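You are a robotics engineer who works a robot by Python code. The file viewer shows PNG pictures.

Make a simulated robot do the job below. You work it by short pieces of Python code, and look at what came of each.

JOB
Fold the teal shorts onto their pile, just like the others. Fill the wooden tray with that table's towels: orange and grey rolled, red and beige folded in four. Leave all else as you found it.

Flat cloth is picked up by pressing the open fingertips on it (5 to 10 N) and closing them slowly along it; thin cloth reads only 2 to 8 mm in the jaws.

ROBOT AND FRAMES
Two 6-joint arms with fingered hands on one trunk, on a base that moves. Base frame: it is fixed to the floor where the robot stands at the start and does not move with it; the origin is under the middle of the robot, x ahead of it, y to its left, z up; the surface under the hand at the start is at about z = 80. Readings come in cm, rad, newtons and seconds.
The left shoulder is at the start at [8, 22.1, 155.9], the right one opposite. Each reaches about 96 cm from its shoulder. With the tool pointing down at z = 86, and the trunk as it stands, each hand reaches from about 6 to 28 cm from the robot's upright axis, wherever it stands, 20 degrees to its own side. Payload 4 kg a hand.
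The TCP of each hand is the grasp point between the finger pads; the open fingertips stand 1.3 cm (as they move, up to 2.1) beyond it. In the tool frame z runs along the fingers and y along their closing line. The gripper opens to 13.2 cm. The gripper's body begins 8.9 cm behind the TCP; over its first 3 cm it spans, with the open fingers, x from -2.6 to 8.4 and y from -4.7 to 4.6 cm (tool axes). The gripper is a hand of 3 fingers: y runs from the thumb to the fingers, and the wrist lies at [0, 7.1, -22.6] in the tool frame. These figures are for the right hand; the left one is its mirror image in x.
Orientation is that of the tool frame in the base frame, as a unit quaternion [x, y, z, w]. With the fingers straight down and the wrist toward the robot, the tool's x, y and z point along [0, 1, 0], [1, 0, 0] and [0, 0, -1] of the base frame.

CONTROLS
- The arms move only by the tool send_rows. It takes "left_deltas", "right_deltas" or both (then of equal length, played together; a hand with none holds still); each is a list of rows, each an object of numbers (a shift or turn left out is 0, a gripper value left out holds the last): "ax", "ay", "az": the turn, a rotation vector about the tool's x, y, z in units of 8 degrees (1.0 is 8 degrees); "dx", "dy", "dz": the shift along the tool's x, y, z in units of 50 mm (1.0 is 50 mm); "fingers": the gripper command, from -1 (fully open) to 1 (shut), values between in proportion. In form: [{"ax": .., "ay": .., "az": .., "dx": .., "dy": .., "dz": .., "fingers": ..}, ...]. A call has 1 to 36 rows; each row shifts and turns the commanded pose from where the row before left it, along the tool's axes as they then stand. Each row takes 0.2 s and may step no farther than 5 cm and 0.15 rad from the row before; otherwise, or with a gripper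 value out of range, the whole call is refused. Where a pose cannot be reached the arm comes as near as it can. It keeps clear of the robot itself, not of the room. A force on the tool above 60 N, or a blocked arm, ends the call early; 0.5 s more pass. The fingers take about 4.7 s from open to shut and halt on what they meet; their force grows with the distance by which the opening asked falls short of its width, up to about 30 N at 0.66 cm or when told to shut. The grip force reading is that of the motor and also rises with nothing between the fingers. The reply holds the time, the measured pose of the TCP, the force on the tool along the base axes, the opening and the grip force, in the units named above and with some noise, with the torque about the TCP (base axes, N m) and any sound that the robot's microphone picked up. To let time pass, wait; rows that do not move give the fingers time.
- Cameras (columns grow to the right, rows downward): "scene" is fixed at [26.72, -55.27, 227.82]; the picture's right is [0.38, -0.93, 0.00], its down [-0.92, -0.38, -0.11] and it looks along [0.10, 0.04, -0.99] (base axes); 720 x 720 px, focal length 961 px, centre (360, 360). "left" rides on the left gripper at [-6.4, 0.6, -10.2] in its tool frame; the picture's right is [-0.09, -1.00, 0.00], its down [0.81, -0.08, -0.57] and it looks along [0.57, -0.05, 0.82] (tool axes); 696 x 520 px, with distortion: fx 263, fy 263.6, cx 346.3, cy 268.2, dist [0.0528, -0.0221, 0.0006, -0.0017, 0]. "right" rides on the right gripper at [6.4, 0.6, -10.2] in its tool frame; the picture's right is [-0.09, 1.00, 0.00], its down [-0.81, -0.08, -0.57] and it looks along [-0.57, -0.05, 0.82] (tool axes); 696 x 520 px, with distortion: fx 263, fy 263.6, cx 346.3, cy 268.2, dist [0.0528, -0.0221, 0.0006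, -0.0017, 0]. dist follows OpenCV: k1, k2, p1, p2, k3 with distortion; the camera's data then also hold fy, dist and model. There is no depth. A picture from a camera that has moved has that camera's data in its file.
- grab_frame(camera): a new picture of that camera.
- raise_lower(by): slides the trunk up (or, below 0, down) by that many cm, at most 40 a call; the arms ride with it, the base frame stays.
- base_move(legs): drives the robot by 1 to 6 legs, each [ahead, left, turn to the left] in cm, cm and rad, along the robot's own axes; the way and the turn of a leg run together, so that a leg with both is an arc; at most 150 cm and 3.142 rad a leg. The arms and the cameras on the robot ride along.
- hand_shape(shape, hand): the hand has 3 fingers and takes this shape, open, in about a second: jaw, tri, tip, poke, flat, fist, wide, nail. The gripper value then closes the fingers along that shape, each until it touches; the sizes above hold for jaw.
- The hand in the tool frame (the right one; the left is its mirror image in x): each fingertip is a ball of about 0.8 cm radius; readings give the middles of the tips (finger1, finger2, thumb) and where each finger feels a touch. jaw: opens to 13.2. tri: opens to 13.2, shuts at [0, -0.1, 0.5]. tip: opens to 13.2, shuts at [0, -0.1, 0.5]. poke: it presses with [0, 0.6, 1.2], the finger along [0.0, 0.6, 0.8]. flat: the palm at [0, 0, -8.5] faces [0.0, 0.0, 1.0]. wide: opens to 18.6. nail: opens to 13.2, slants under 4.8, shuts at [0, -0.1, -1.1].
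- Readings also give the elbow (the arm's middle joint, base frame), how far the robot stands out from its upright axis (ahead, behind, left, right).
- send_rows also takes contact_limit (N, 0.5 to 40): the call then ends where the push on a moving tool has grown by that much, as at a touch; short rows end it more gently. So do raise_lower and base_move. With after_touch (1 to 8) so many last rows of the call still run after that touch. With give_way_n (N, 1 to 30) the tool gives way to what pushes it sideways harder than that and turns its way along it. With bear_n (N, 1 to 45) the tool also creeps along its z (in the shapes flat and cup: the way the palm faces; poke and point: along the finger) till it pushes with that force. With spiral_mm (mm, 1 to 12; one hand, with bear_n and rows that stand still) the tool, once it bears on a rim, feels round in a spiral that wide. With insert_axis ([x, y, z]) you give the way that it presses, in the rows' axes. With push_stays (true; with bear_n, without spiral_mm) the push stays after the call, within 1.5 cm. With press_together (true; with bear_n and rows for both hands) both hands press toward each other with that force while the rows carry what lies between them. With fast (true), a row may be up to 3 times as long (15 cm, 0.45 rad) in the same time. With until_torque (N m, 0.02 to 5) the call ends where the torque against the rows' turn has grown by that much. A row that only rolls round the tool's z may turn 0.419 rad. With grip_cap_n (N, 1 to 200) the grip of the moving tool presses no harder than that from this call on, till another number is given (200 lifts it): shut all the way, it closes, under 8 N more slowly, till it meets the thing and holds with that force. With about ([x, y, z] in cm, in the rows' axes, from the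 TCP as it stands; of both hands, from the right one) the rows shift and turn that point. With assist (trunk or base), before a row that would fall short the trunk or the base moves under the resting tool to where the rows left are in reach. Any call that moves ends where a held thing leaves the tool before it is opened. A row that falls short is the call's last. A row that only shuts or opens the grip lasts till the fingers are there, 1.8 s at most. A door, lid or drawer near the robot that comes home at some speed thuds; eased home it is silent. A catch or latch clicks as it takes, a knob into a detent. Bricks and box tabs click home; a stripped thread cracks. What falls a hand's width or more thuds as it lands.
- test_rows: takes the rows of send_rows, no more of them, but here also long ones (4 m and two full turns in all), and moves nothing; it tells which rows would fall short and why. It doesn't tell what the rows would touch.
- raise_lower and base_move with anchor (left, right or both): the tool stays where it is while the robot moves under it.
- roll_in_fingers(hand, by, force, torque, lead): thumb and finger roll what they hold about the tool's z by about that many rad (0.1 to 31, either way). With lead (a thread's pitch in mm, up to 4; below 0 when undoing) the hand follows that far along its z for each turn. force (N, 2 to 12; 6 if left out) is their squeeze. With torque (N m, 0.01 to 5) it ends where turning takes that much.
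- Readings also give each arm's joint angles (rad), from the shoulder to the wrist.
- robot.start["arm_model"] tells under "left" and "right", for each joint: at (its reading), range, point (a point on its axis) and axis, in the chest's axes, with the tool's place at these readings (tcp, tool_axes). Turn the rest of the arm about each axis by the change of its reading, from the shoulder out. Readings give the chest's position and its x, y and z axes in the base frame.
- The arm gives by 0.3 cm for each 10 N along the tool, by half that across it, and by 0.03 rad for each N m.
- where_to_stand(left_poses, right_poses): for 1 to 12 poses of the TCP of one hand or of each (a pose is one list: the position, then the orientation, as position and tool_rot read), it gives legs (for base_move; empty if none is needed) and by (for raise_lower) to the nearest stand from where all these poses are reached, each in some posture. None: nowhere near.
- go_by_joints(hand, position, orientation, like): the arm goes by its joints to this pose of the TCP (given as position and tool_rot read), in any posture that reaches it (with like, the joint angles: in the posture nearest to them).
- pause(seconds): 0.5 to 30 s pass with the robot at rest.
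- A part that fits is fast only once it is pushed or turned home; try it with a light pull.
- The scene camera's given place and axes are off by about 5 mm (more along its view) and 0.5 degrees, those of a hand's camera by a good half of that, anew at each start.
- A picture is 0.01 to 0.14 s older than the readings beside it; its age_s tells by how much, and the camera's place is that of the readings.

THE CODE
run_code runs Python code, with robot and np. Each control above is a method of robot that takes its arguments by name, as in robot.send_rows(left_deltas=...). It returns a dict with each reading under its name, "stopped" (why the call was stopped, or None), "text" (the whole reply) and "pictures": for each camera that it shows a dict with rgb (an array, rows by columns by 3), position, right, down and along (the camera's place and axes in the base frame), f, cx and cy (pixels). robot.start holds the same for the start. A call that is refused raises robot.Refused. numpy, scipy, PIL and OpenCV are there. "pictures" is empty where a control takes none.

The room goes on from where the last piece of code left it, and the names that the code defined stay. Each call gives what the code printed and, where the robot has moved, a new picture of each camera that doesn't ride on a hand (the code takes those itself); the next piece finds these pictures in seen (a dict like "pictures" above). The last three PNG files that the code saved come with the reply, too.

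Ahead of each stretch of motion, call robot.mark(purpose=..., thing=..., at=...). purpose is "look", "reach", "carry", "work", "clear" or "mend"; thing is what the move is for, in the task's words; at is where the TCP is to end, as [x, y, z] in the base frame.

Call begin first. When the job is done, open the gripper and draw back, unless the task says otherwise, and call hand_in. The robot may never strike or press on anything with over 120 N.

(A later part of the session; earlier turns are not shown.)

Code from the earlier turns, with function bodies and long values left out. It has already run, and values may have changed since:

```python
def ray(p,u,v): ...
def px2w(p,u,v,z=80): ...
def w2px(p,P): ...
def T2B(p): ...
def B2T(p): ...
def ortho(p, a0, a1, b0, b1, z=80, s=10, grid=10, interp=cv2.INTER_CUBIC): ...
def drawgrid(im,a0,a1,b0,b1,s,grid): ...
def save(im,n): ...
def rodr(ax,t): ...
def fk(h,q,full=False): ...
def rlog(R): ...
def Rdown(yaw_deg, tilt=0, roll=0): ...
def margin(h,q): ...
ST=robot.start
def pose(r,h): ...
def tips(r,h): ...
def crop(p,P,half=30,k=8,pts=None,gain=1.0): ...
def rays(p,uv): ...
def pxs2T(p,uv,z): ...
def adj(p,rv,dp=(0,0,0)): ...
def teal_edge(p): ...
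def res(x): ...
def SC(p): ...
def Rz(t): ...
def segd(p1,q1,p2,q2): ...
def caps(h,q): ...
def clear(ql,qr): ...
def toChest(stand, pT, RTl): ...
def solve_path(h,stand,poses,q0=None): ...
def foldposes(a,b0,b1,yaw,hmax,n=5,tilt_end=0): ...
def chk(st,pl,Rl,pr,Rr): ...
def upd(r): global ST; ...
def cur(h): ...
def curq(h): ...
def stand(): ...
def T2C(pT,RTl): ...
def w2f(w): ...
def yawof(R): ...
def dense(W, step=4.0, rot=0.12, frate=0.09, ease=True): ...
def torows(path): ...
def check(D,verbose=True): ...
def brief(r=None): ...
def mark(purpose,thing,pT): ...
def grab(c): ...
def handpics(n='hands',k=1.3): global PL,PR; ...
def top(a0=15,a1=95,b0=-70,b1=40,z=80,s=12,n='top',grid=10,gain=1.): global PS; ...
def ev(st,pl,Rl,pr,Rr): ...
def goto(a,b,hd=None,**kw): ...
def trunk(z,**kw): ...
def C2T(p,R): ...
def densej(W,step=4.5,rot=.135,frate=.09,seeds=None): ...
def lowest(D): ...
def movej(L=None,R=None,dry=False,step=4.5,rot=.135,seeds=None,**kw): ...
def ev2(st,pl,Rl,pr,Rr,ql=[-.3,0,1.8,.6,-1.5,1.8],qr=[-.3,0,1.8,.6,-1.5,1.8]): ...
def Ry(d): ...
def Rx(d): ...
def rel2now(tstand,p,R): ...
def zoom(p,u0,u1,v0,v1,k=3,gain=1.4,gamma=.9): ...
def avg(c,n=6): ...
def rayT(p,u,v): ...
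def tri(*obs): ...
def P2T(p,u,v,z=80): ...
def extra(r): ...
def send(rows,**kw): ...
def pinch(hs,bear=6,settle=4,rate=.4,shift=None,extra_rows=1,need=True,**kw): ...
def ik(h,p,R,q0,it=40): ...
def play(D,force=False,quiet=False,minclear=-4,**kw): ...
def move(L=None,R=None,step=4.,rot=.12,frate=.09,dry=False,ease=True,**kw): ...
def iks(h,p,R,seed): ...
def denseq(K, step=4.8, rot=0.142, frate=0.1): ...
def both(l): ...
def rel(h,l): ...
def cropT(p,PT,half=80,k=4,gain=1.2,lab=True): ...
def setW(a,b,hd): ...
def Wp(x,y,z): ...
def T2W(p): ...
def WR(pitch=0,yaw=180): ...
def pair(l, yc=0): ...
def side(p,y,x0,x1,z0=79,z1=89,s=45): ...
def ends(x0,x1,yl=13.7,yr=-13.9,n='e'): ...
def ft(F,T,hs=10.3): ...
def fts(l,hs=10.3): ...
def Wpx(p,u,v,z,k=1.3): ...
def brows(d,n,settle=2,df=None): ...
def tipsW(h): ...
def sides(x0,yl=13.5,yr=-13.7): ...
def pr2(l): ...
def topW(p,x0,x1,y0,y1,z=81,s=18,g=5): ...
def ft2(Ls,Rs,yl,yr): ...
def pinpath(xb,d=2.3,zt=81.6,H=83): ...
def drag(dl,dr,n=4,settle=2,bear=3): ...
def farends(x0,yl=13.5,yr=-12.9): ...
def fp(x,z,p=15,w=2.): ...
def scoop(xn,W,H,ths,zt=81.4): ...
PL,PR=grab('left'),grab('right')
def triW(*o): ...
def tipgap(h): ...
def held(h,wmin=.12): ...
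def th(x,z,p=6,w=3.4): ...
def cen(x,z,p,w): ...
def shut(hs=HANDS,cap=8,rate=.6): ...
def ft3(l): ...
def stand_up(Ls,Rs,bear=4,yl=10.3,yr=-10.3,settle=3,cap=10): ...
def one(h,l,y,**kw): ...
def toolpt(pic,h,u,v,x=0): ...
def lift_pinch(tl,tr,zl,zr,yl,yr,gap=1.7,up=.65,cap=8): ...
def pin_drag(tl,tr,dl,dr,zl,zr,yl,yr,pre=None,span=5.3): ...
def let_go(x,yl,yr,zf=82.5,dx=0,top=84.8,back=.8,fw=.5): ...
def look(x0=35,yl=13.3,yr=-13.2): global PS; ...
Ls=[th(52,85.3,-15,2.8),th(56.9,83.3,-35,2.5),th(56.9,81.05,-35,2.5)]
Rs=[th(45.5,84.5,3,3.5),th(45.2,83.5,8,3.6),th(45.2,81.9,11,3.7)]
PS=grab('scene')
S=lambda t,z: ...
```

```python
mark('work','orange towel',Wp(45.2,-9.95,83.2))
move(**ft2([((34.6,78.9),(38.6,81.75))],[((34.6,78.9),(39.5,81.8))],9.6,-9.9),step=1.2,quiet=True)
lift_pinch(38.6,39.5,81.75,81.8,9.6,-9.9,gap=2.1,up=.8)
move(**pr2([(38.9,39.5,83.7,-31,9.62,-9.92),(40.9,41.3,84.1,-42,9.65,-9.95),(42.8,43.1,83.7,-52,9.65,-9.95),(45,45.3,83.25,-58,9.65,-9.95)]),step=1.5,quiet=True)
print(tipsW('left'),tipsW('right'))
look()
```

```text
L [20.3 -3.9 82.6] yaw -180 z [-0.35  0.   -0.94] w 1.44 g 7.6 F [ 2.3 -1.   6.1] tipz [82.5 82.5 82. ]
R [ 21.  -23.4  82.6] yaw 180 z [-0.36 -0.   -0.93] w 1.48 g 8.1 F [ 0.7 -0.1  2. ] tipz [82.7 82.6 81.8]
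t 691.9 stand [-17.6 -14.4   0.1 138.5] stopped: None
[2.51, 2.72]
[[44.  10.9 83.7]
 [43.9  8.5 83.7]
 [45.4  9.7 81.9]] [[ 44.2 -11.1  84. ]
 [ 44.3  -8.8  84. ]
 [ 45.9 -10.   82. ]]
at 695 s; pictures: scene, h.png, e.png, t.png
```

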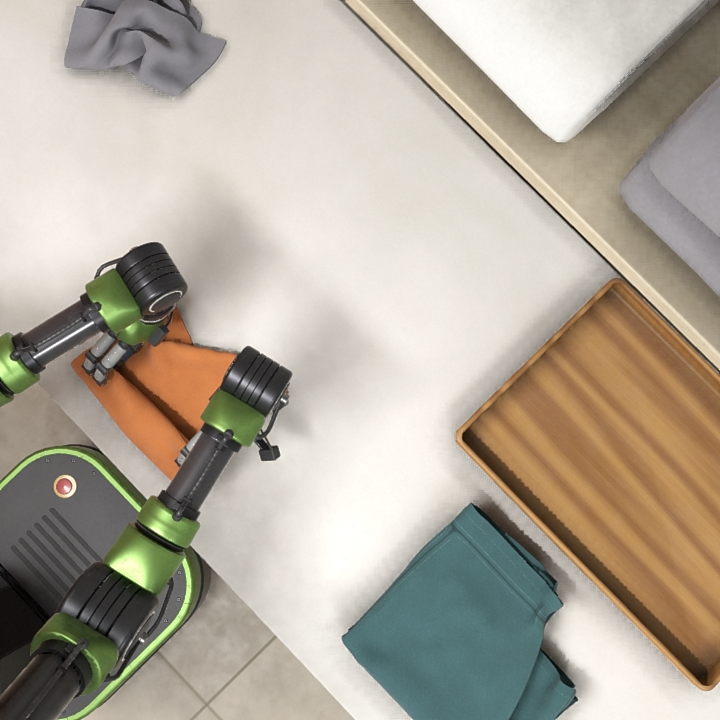

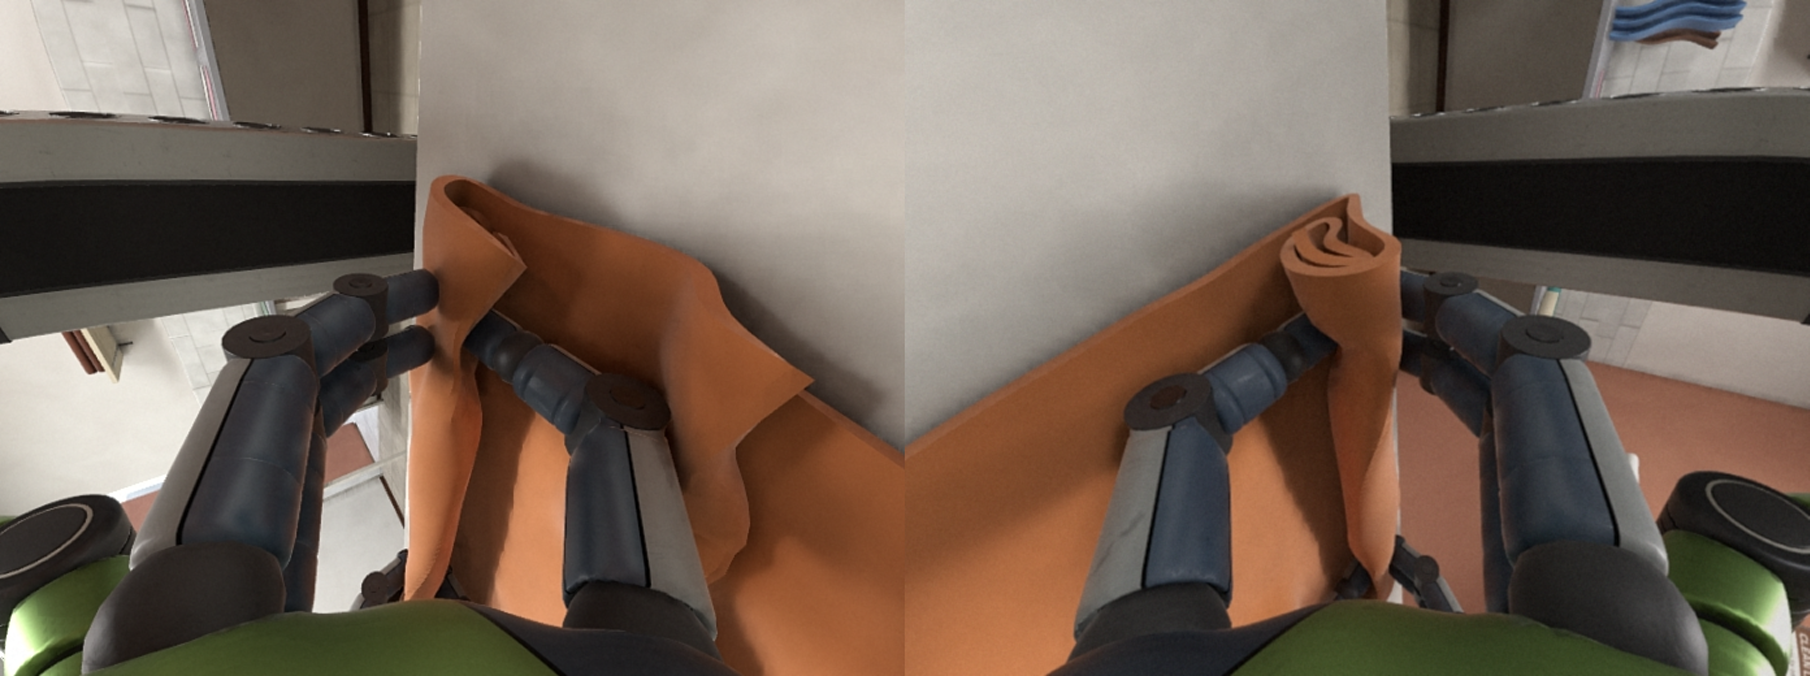

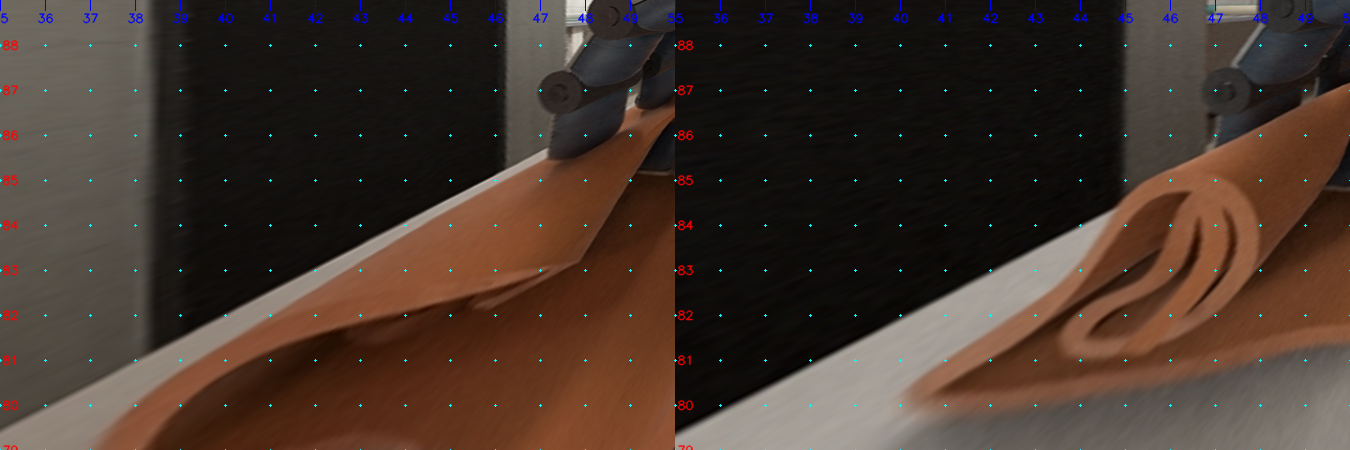

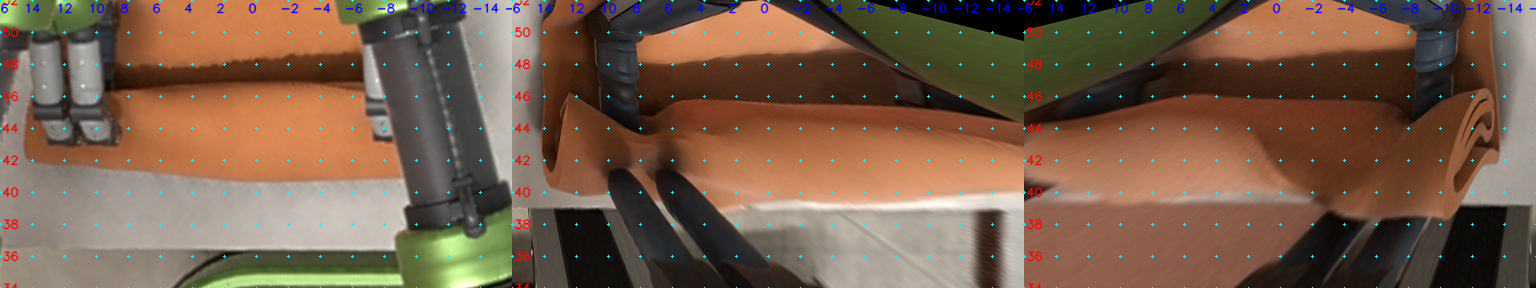

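```python
mark('work','orange towel',Wp(43.3,-9.95,85.4))
move(**pr2([(44.9,44.3,83.0,-55,9.65,-9.95)]),step=1.2,quiet=True)
let_go(44.9,9.65,-9.95,dx=-.5,zf=82.8,top=85.1,fw=.7)
look()
```

```text
at 699 s; pictures: scene, h.png, e.png, t.png
```

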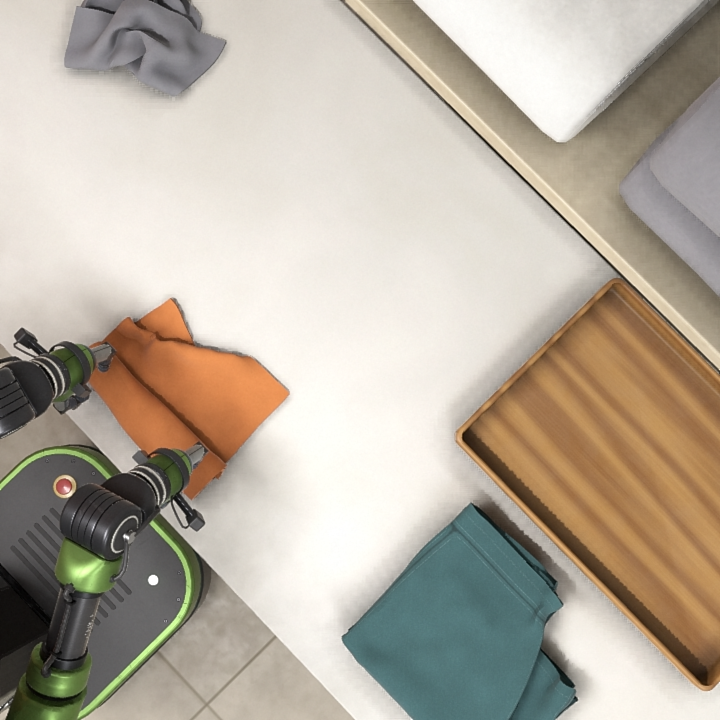

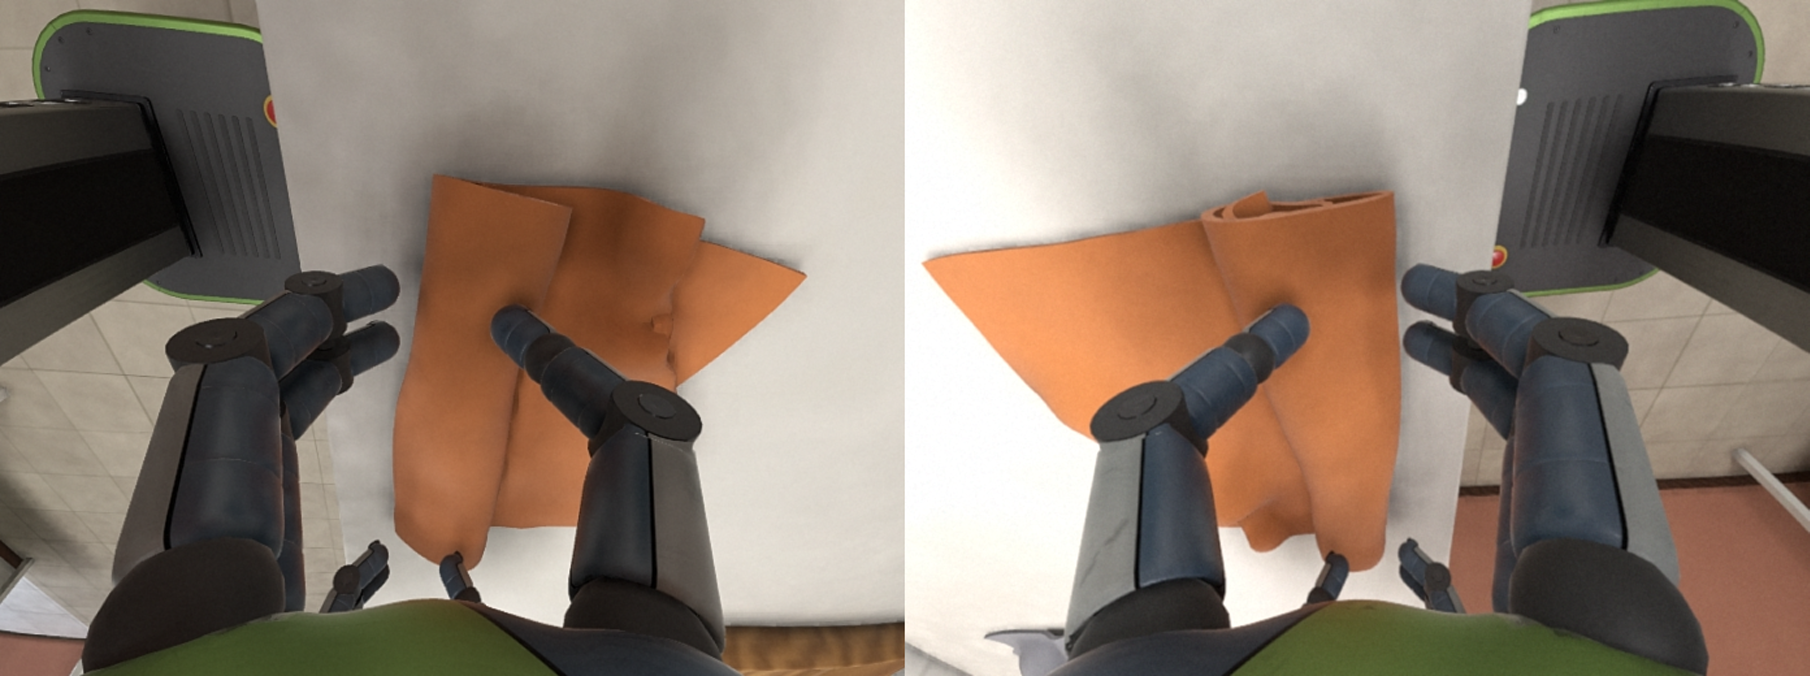

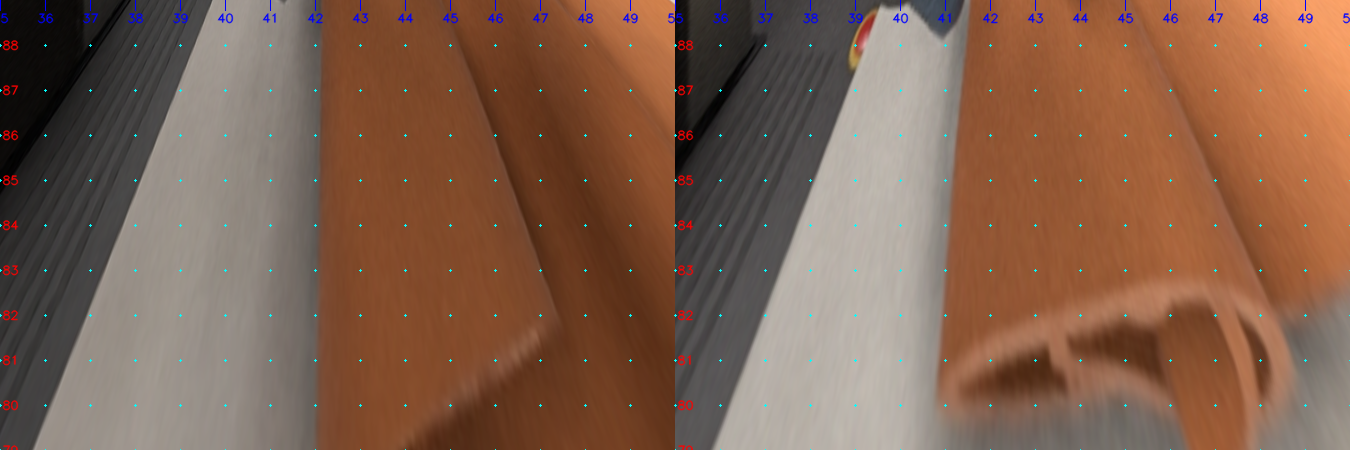

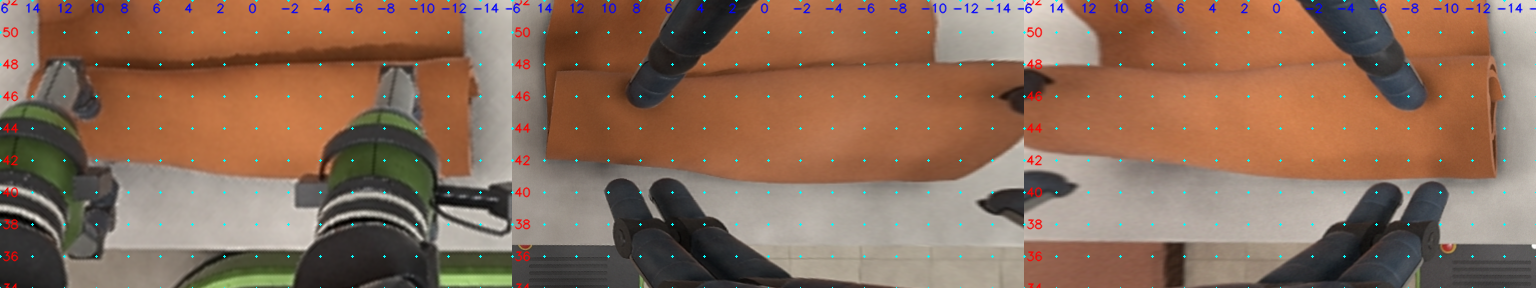

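```python
mark('work','orange towel',Wp(36.5,-9.9,80.8))
pin_drag(45.5,45.6,6.9,5.9,81.9,81.9,9.6,-9.9,span=5.8)
look(31)
```

```text
[[34.7 10.8 79.2]
 [34.7  8.4 79.3]
 [38.7  9.6 82.4]] [[ 34.8 -11.2  79.1]
 [ 34.8  -8.7  79.1]
 [ 40.   -9.9  82.3]] [-0.3, 1.8, 1.7] [-0.5, 1.0, 5.6]
at 702 s; pictures: scene, h.png, e.png, t.png
```

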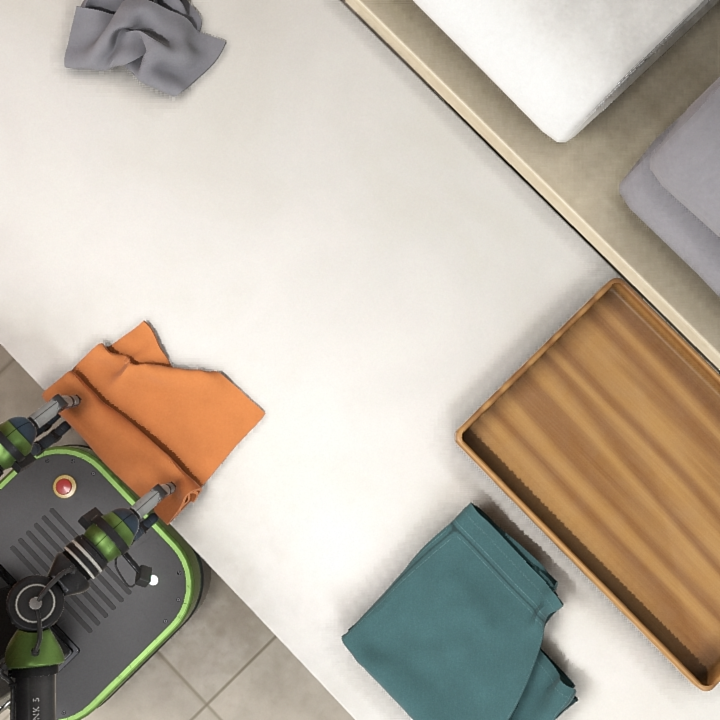

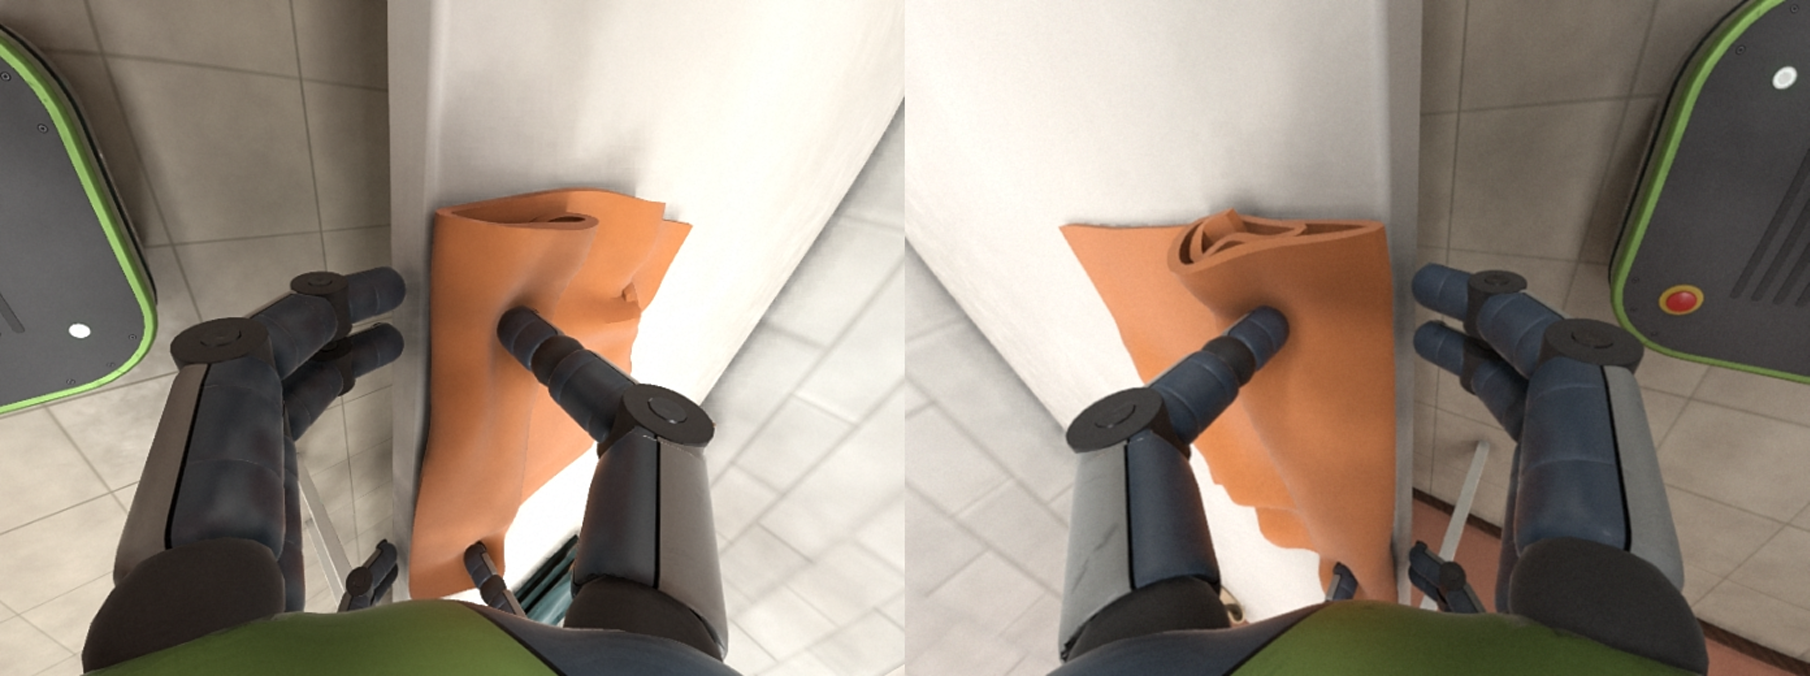

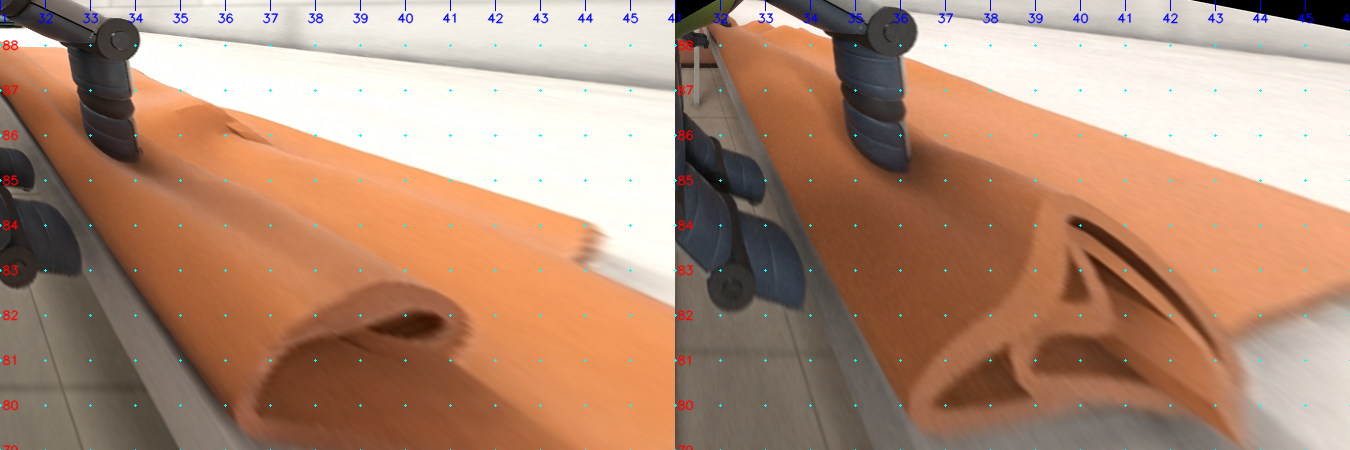

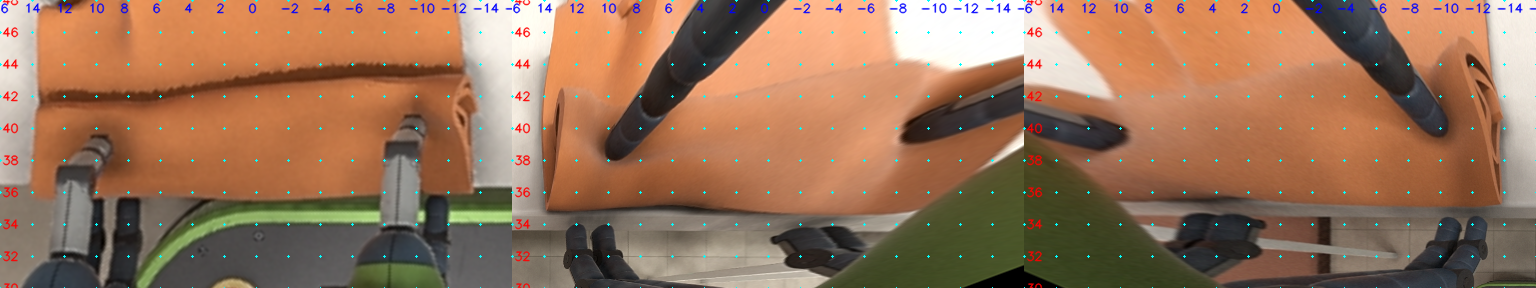

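```python
mark('work','orange towel',Wp(46,-9.95,83.4))
lift_pinch(38.4,39.6,82.0,82.0,9.6,-9.9,gap=2.2,up=.8)
move(**pr2([(38.7,39.8,83.9,-31,9.62,-9.92),(40.6,41.9,84.3,-42,9.65,-9.95),(42.5,43.8,83.9,-52,9.65,-9.95),(44.5,45.9,83.4,-58,9.65,-9.95)]),step=1.5,quiet=True)
print(tipsW('left'),tipsW('right'))
look()
```

```text
L [20.  -3.9 82.9] yaw -180 z [-0.34 -0.   -0.94] w 1.91 g 8.2 F [ 1.7 -1.4  6.8] tipz [82.9 82.9 82.2]
R [ 21.3 -23.3  82.9] yaw -180 z [-0.34  0.   -0.94] w 1.44 g 7.8 F [0.5 0.6 5.5] tipz [82.9 82.9 82.4]
t 706.5 stand [-17.6 -14.4   0.1 138.5] stopped: None
[2.82, 2.49]
[[43.2 10.8 84.2]
 [43.2  8.4 84.2]
 [45.   9.7 81.9]] [[ 44.7 -11.2  83.9]
 [ 44.7  -8.8  84. ]
 [ 46.1  -9.9  82.4]]
at 709 s; pictures: scene, h.png, e.png, t.png
```

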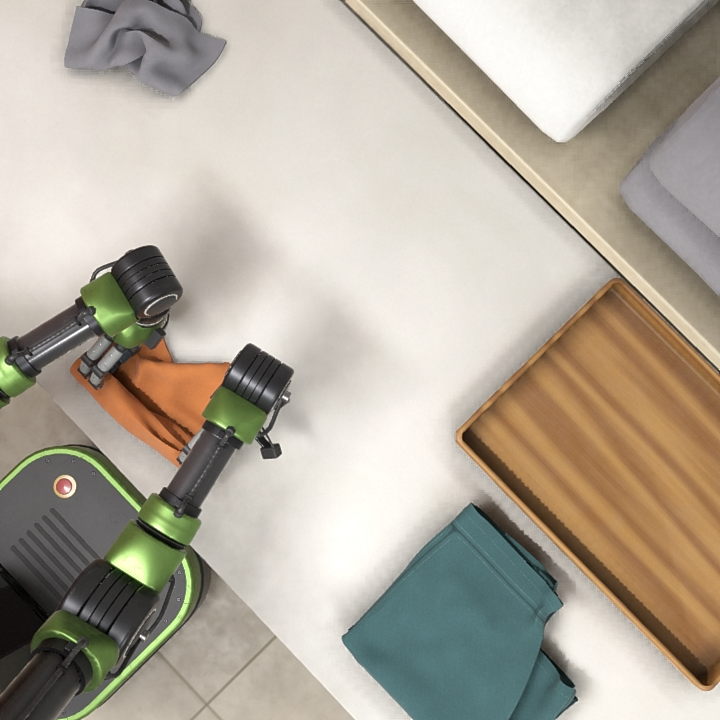

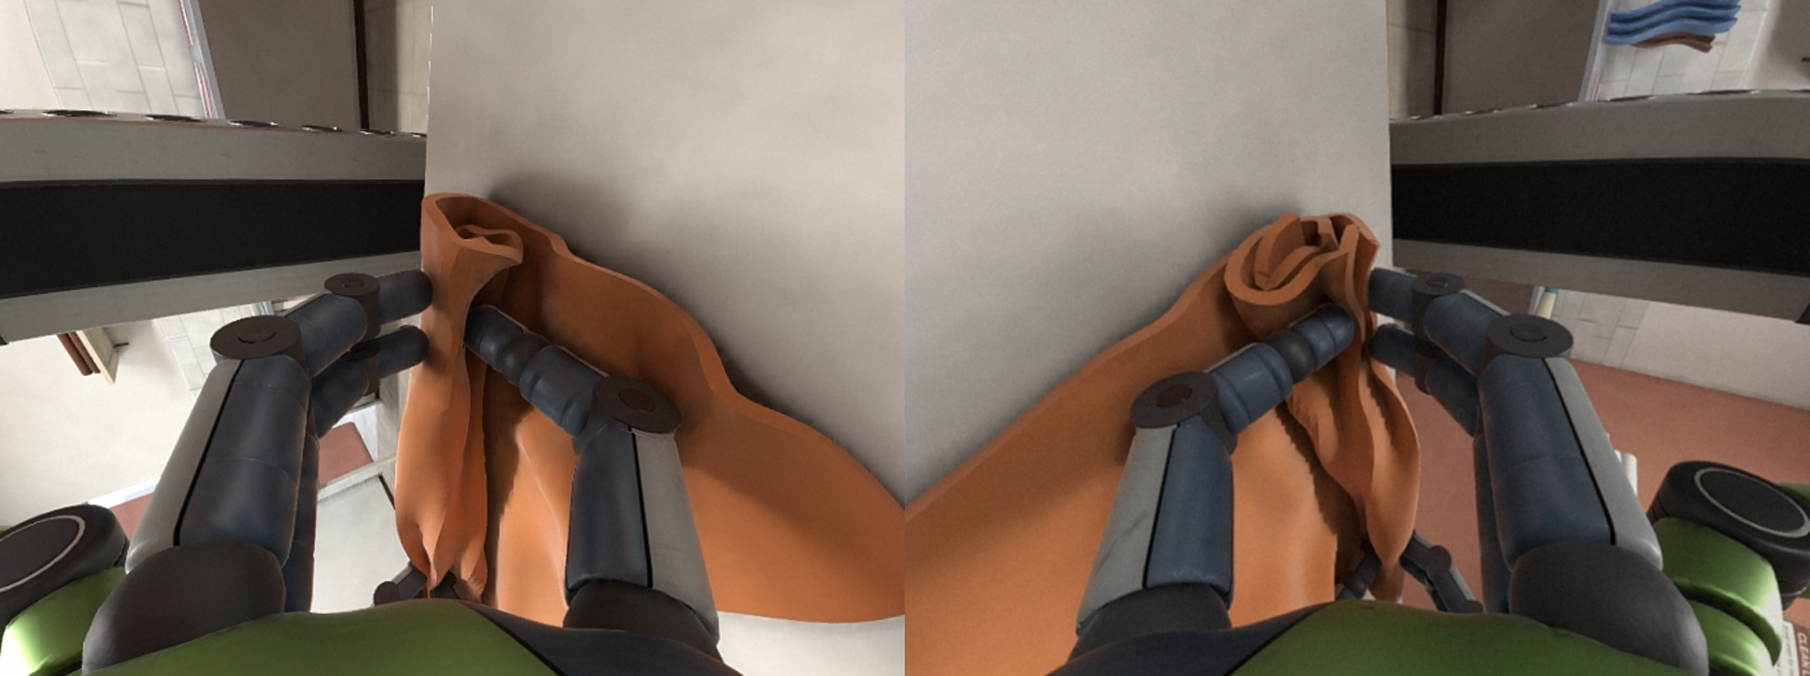

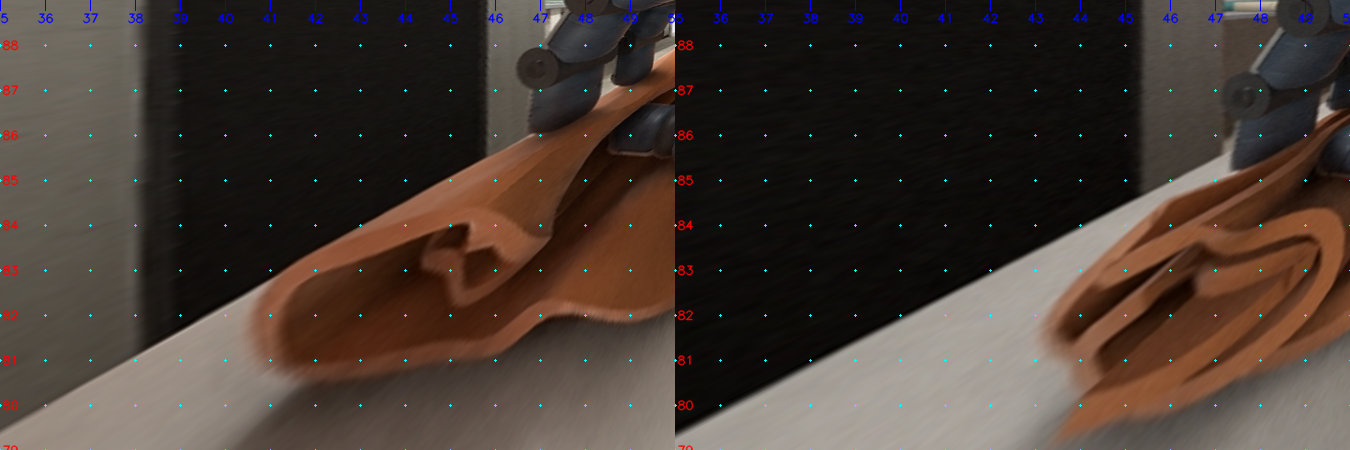

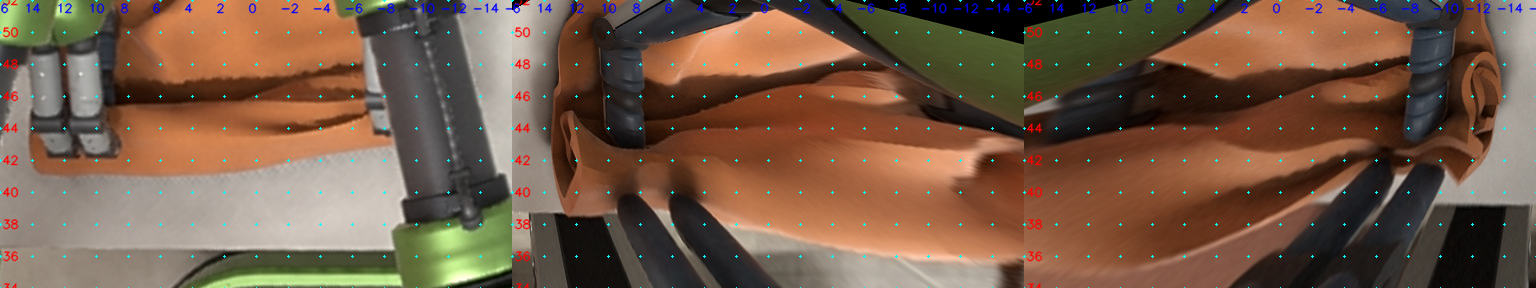

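```python
mark('work','orange towel',Wp(50,-9.6,83.5))
move(**pr2([(44.9,47.2,84.3,-53,9.6,-9.85),(45.7,49.3,84.1,-58,9.55,-9.65),(46,50,83.5,-58,9.55,-9.6)]),step=1.3)
print(tipsW('left'),tipsW('right'))
look(38)
```

```text
6 rows {'left': 'err 0.01@1 marg 0.08 jump 0.10 zlink 101 q [-0.21, 0.48, 1.04, 0.07, -1.83, -2.92]', 'right': 'err 0.01@0 marg 0.09 jump 0.17 zlink 101 q [-0.23, 0.66, 0.73, 0.07, -1.7, -2.91]'} clear 6.5@4
L [28.5 -4.  83.4] yaw 180 z [-0.85  0.   -0.52] w 1.68 g 8.5 F [-0.8 -0.9  5.4] tipz [84.2 84.2 82. ]
R [ 32.4 -23.1  83.4] yaw -180 z [-0.85  0.   -0.53] w 0.94 g 7.4 F [-1.1 -2.1  4.3] tipz [83.9 84.  82.4]
t 710.9 stand [-17.6 -14.4   0.1 138.5] stopped: None
[[45.  10.8 84.2]
 [45.2  8.4 84.2]
 [46.7  9.6 82. ]] [[ 49.2 -10.8  83.9]
 [ 49.2  -8.4  84. ]
 [ 50.5  -9.6  82.4]]
at 711 s; pictures: scene, h.png, e.png, t.png
```

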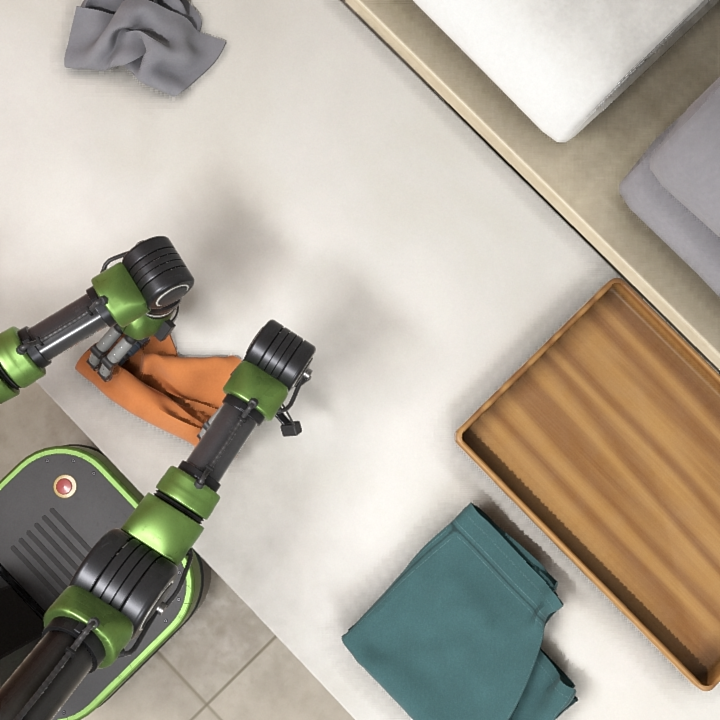

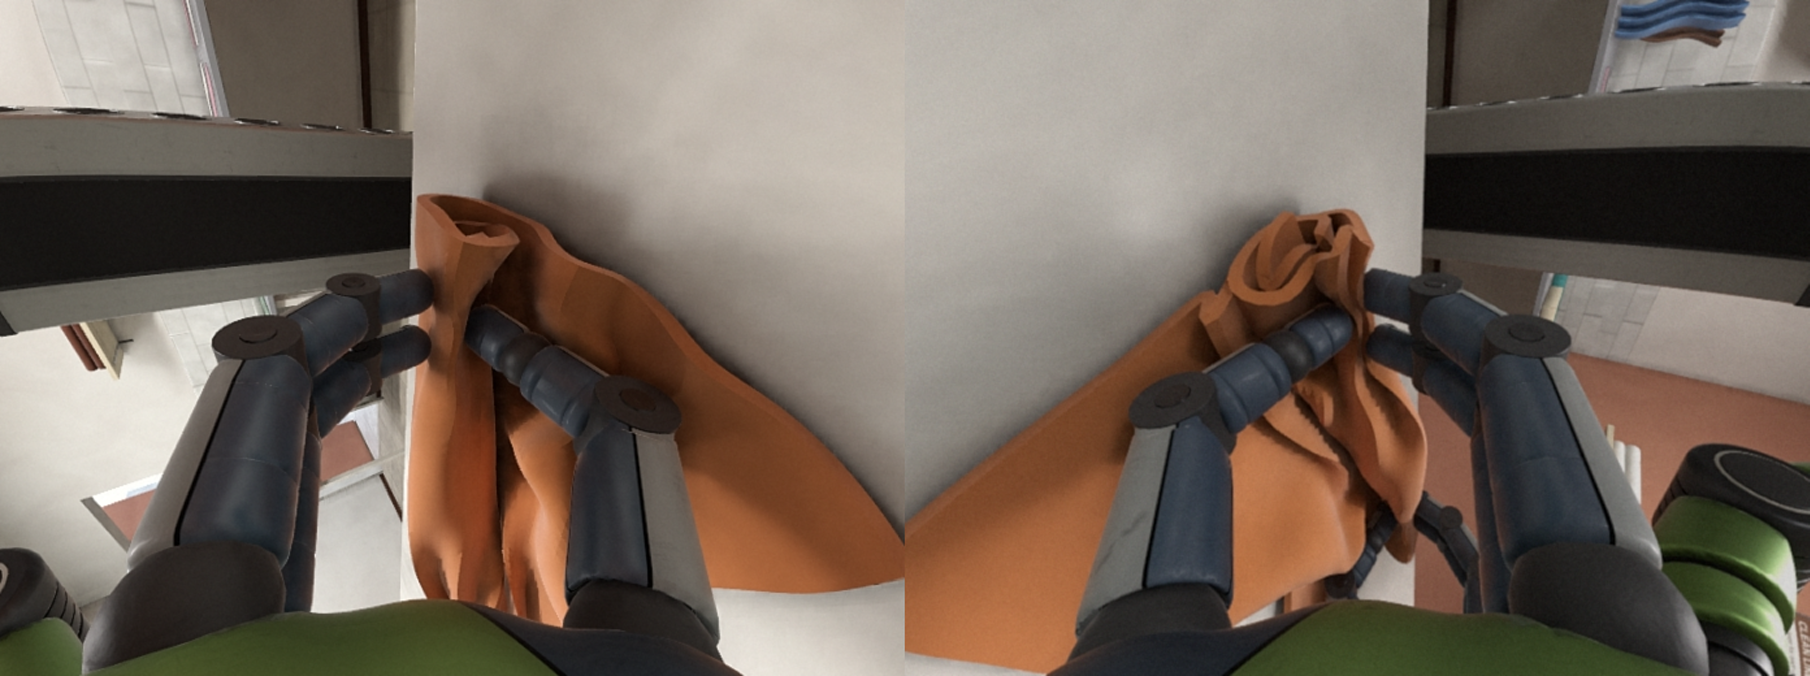

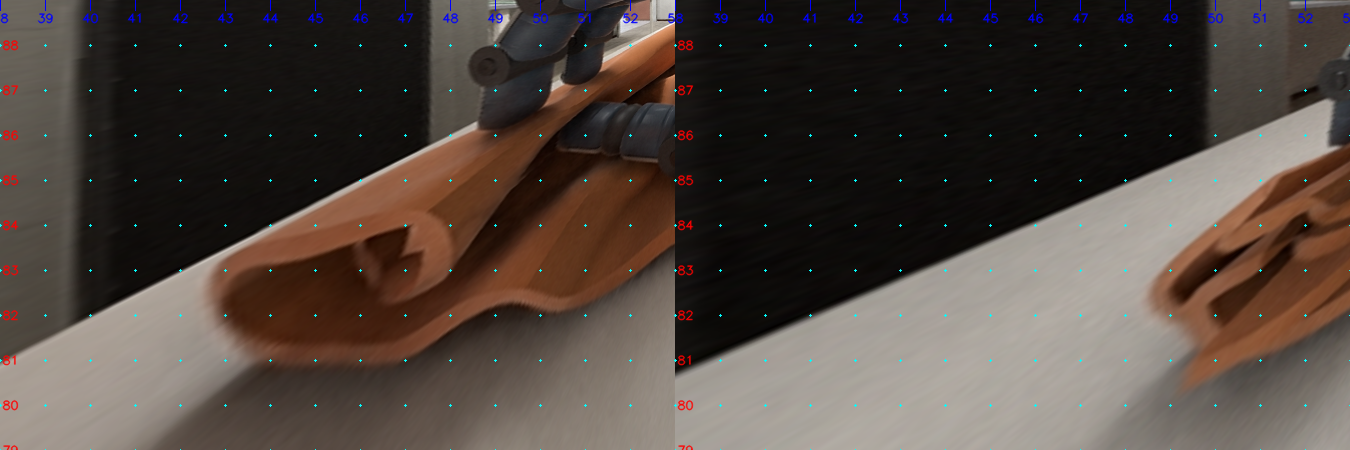

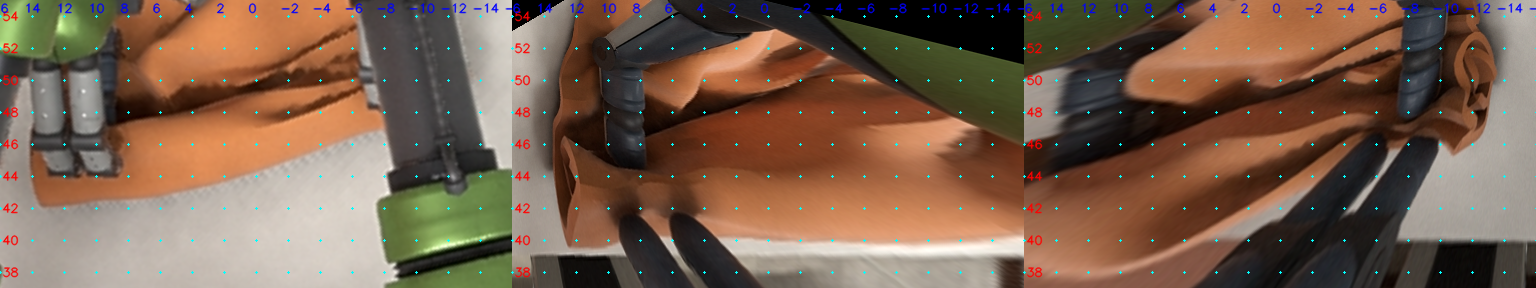

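```python
mark('mend','orange towel',Wp(39.5,-9.9,84.5))
move(**pr2([(45.2,46,83.6,-55,9.55,-9.8),(43.5,40.2,83.5,-50,9.55,-9.85)]),step=2.2,quiet=True)
move(R=[(Wp(39.2,-9.9,83.1),WR(-22))],step=1.5,quiet=True)
one('right',[((36.8,84.2),(40.3,82.8)),((36,84.9),(41.6,84.9))],-9.9,step=1.8,quiet=True)
print(tipsW('right')); look(32)
```

```text
[[ 35.8 -11.2  84.7]
 [ 35.9  -8.9  84.7]
 [ 41.6 -10.1  84.7]]
at 717 s; pictures: scene, h.png, e.png, t.png
```

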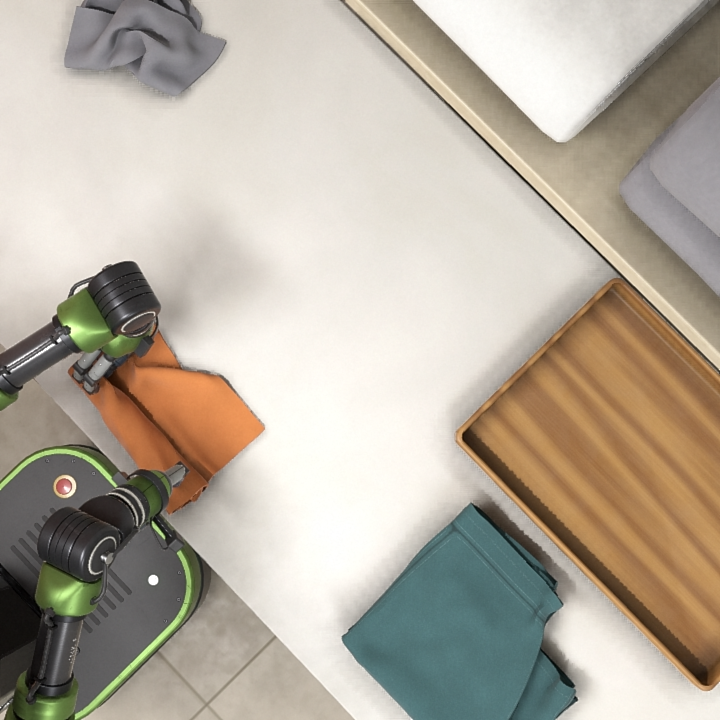

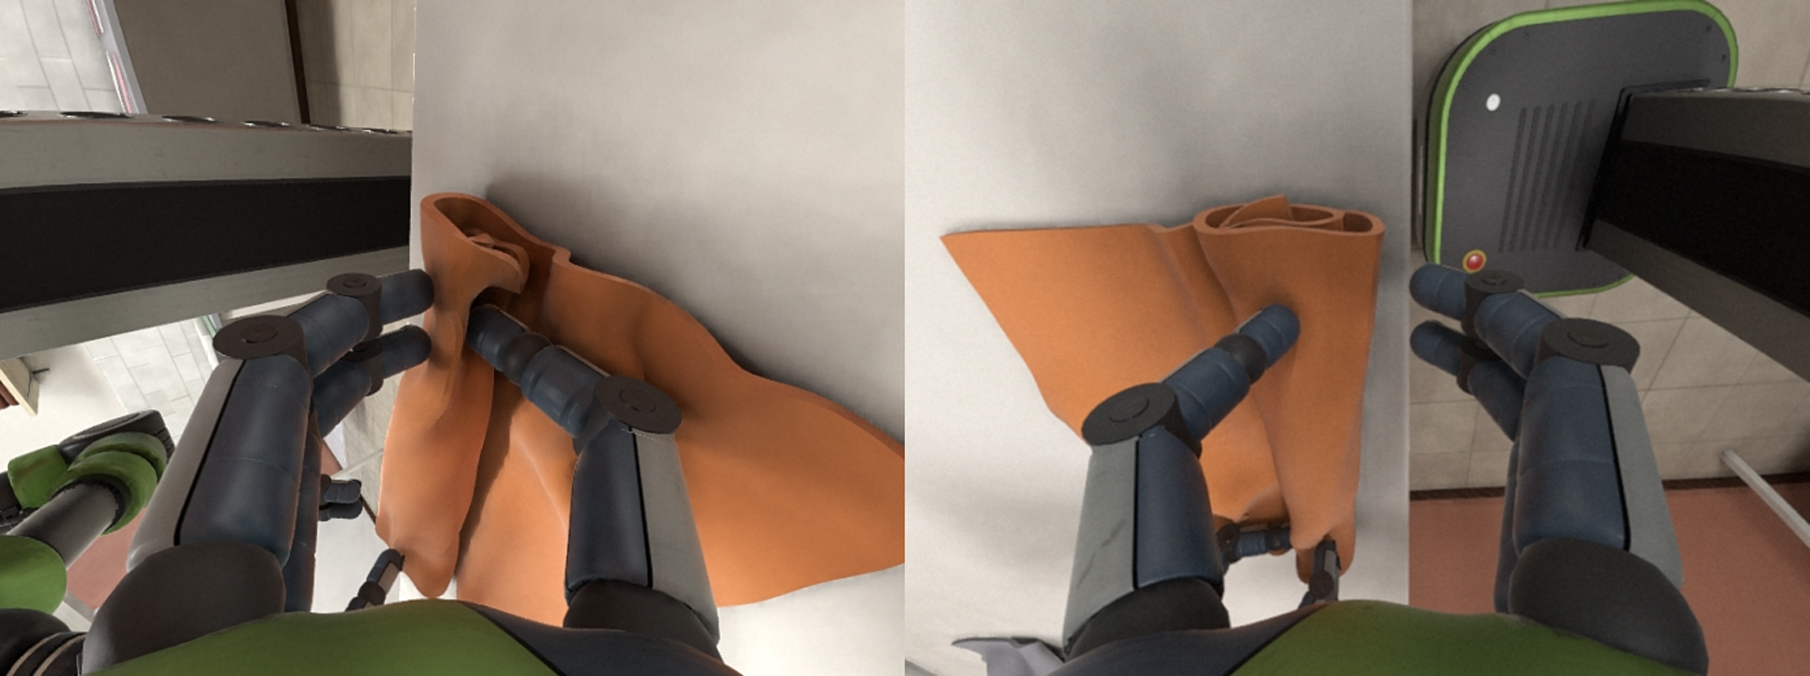

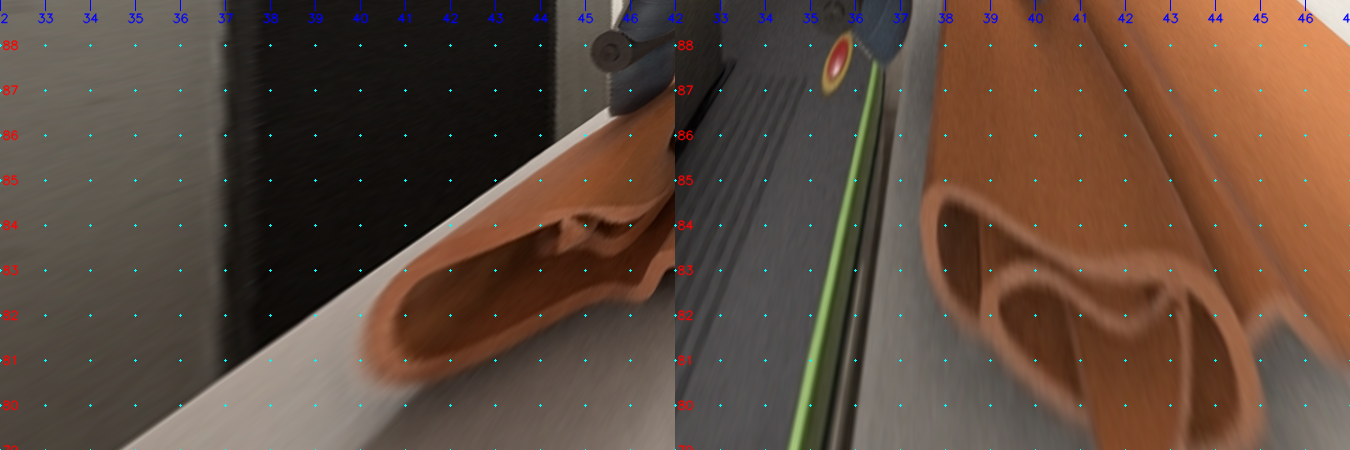

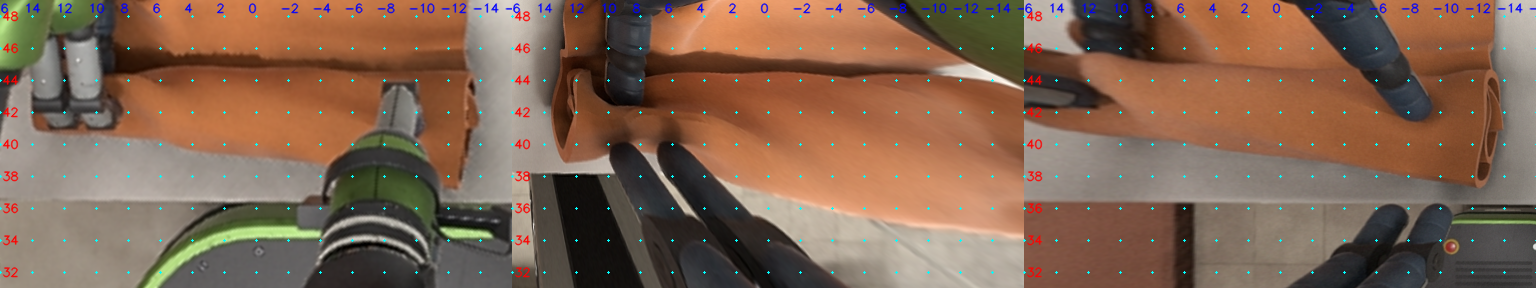

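```python
mark('mend','orange towel',Wp(36.3,-9.9,80.8))
one('right',[((35.5,84.2),(43.2,84.6)),((35.2,82.4),(43.2,82.0)),((31.2,81.4),(39.3,82.0)),((31.3,79),(39.3,82.0)),((33,78.4),(39.3,82.0)),((34.6,78.6),(39.3,82.0))],-9.9,step=1.8,quiet=True)
print(tipsW('right'),ST['right_wrist_force']); look(31)
```

```text
[[ 34.6 -11.1  78.6]
 [ 34.7  -8.7  78.6]
 [ 39.5  -9.9  82.4]] [-0.6, 2.3, 5.7]
at 721 s; pictures: scene, h.png, e.png, t.png
```

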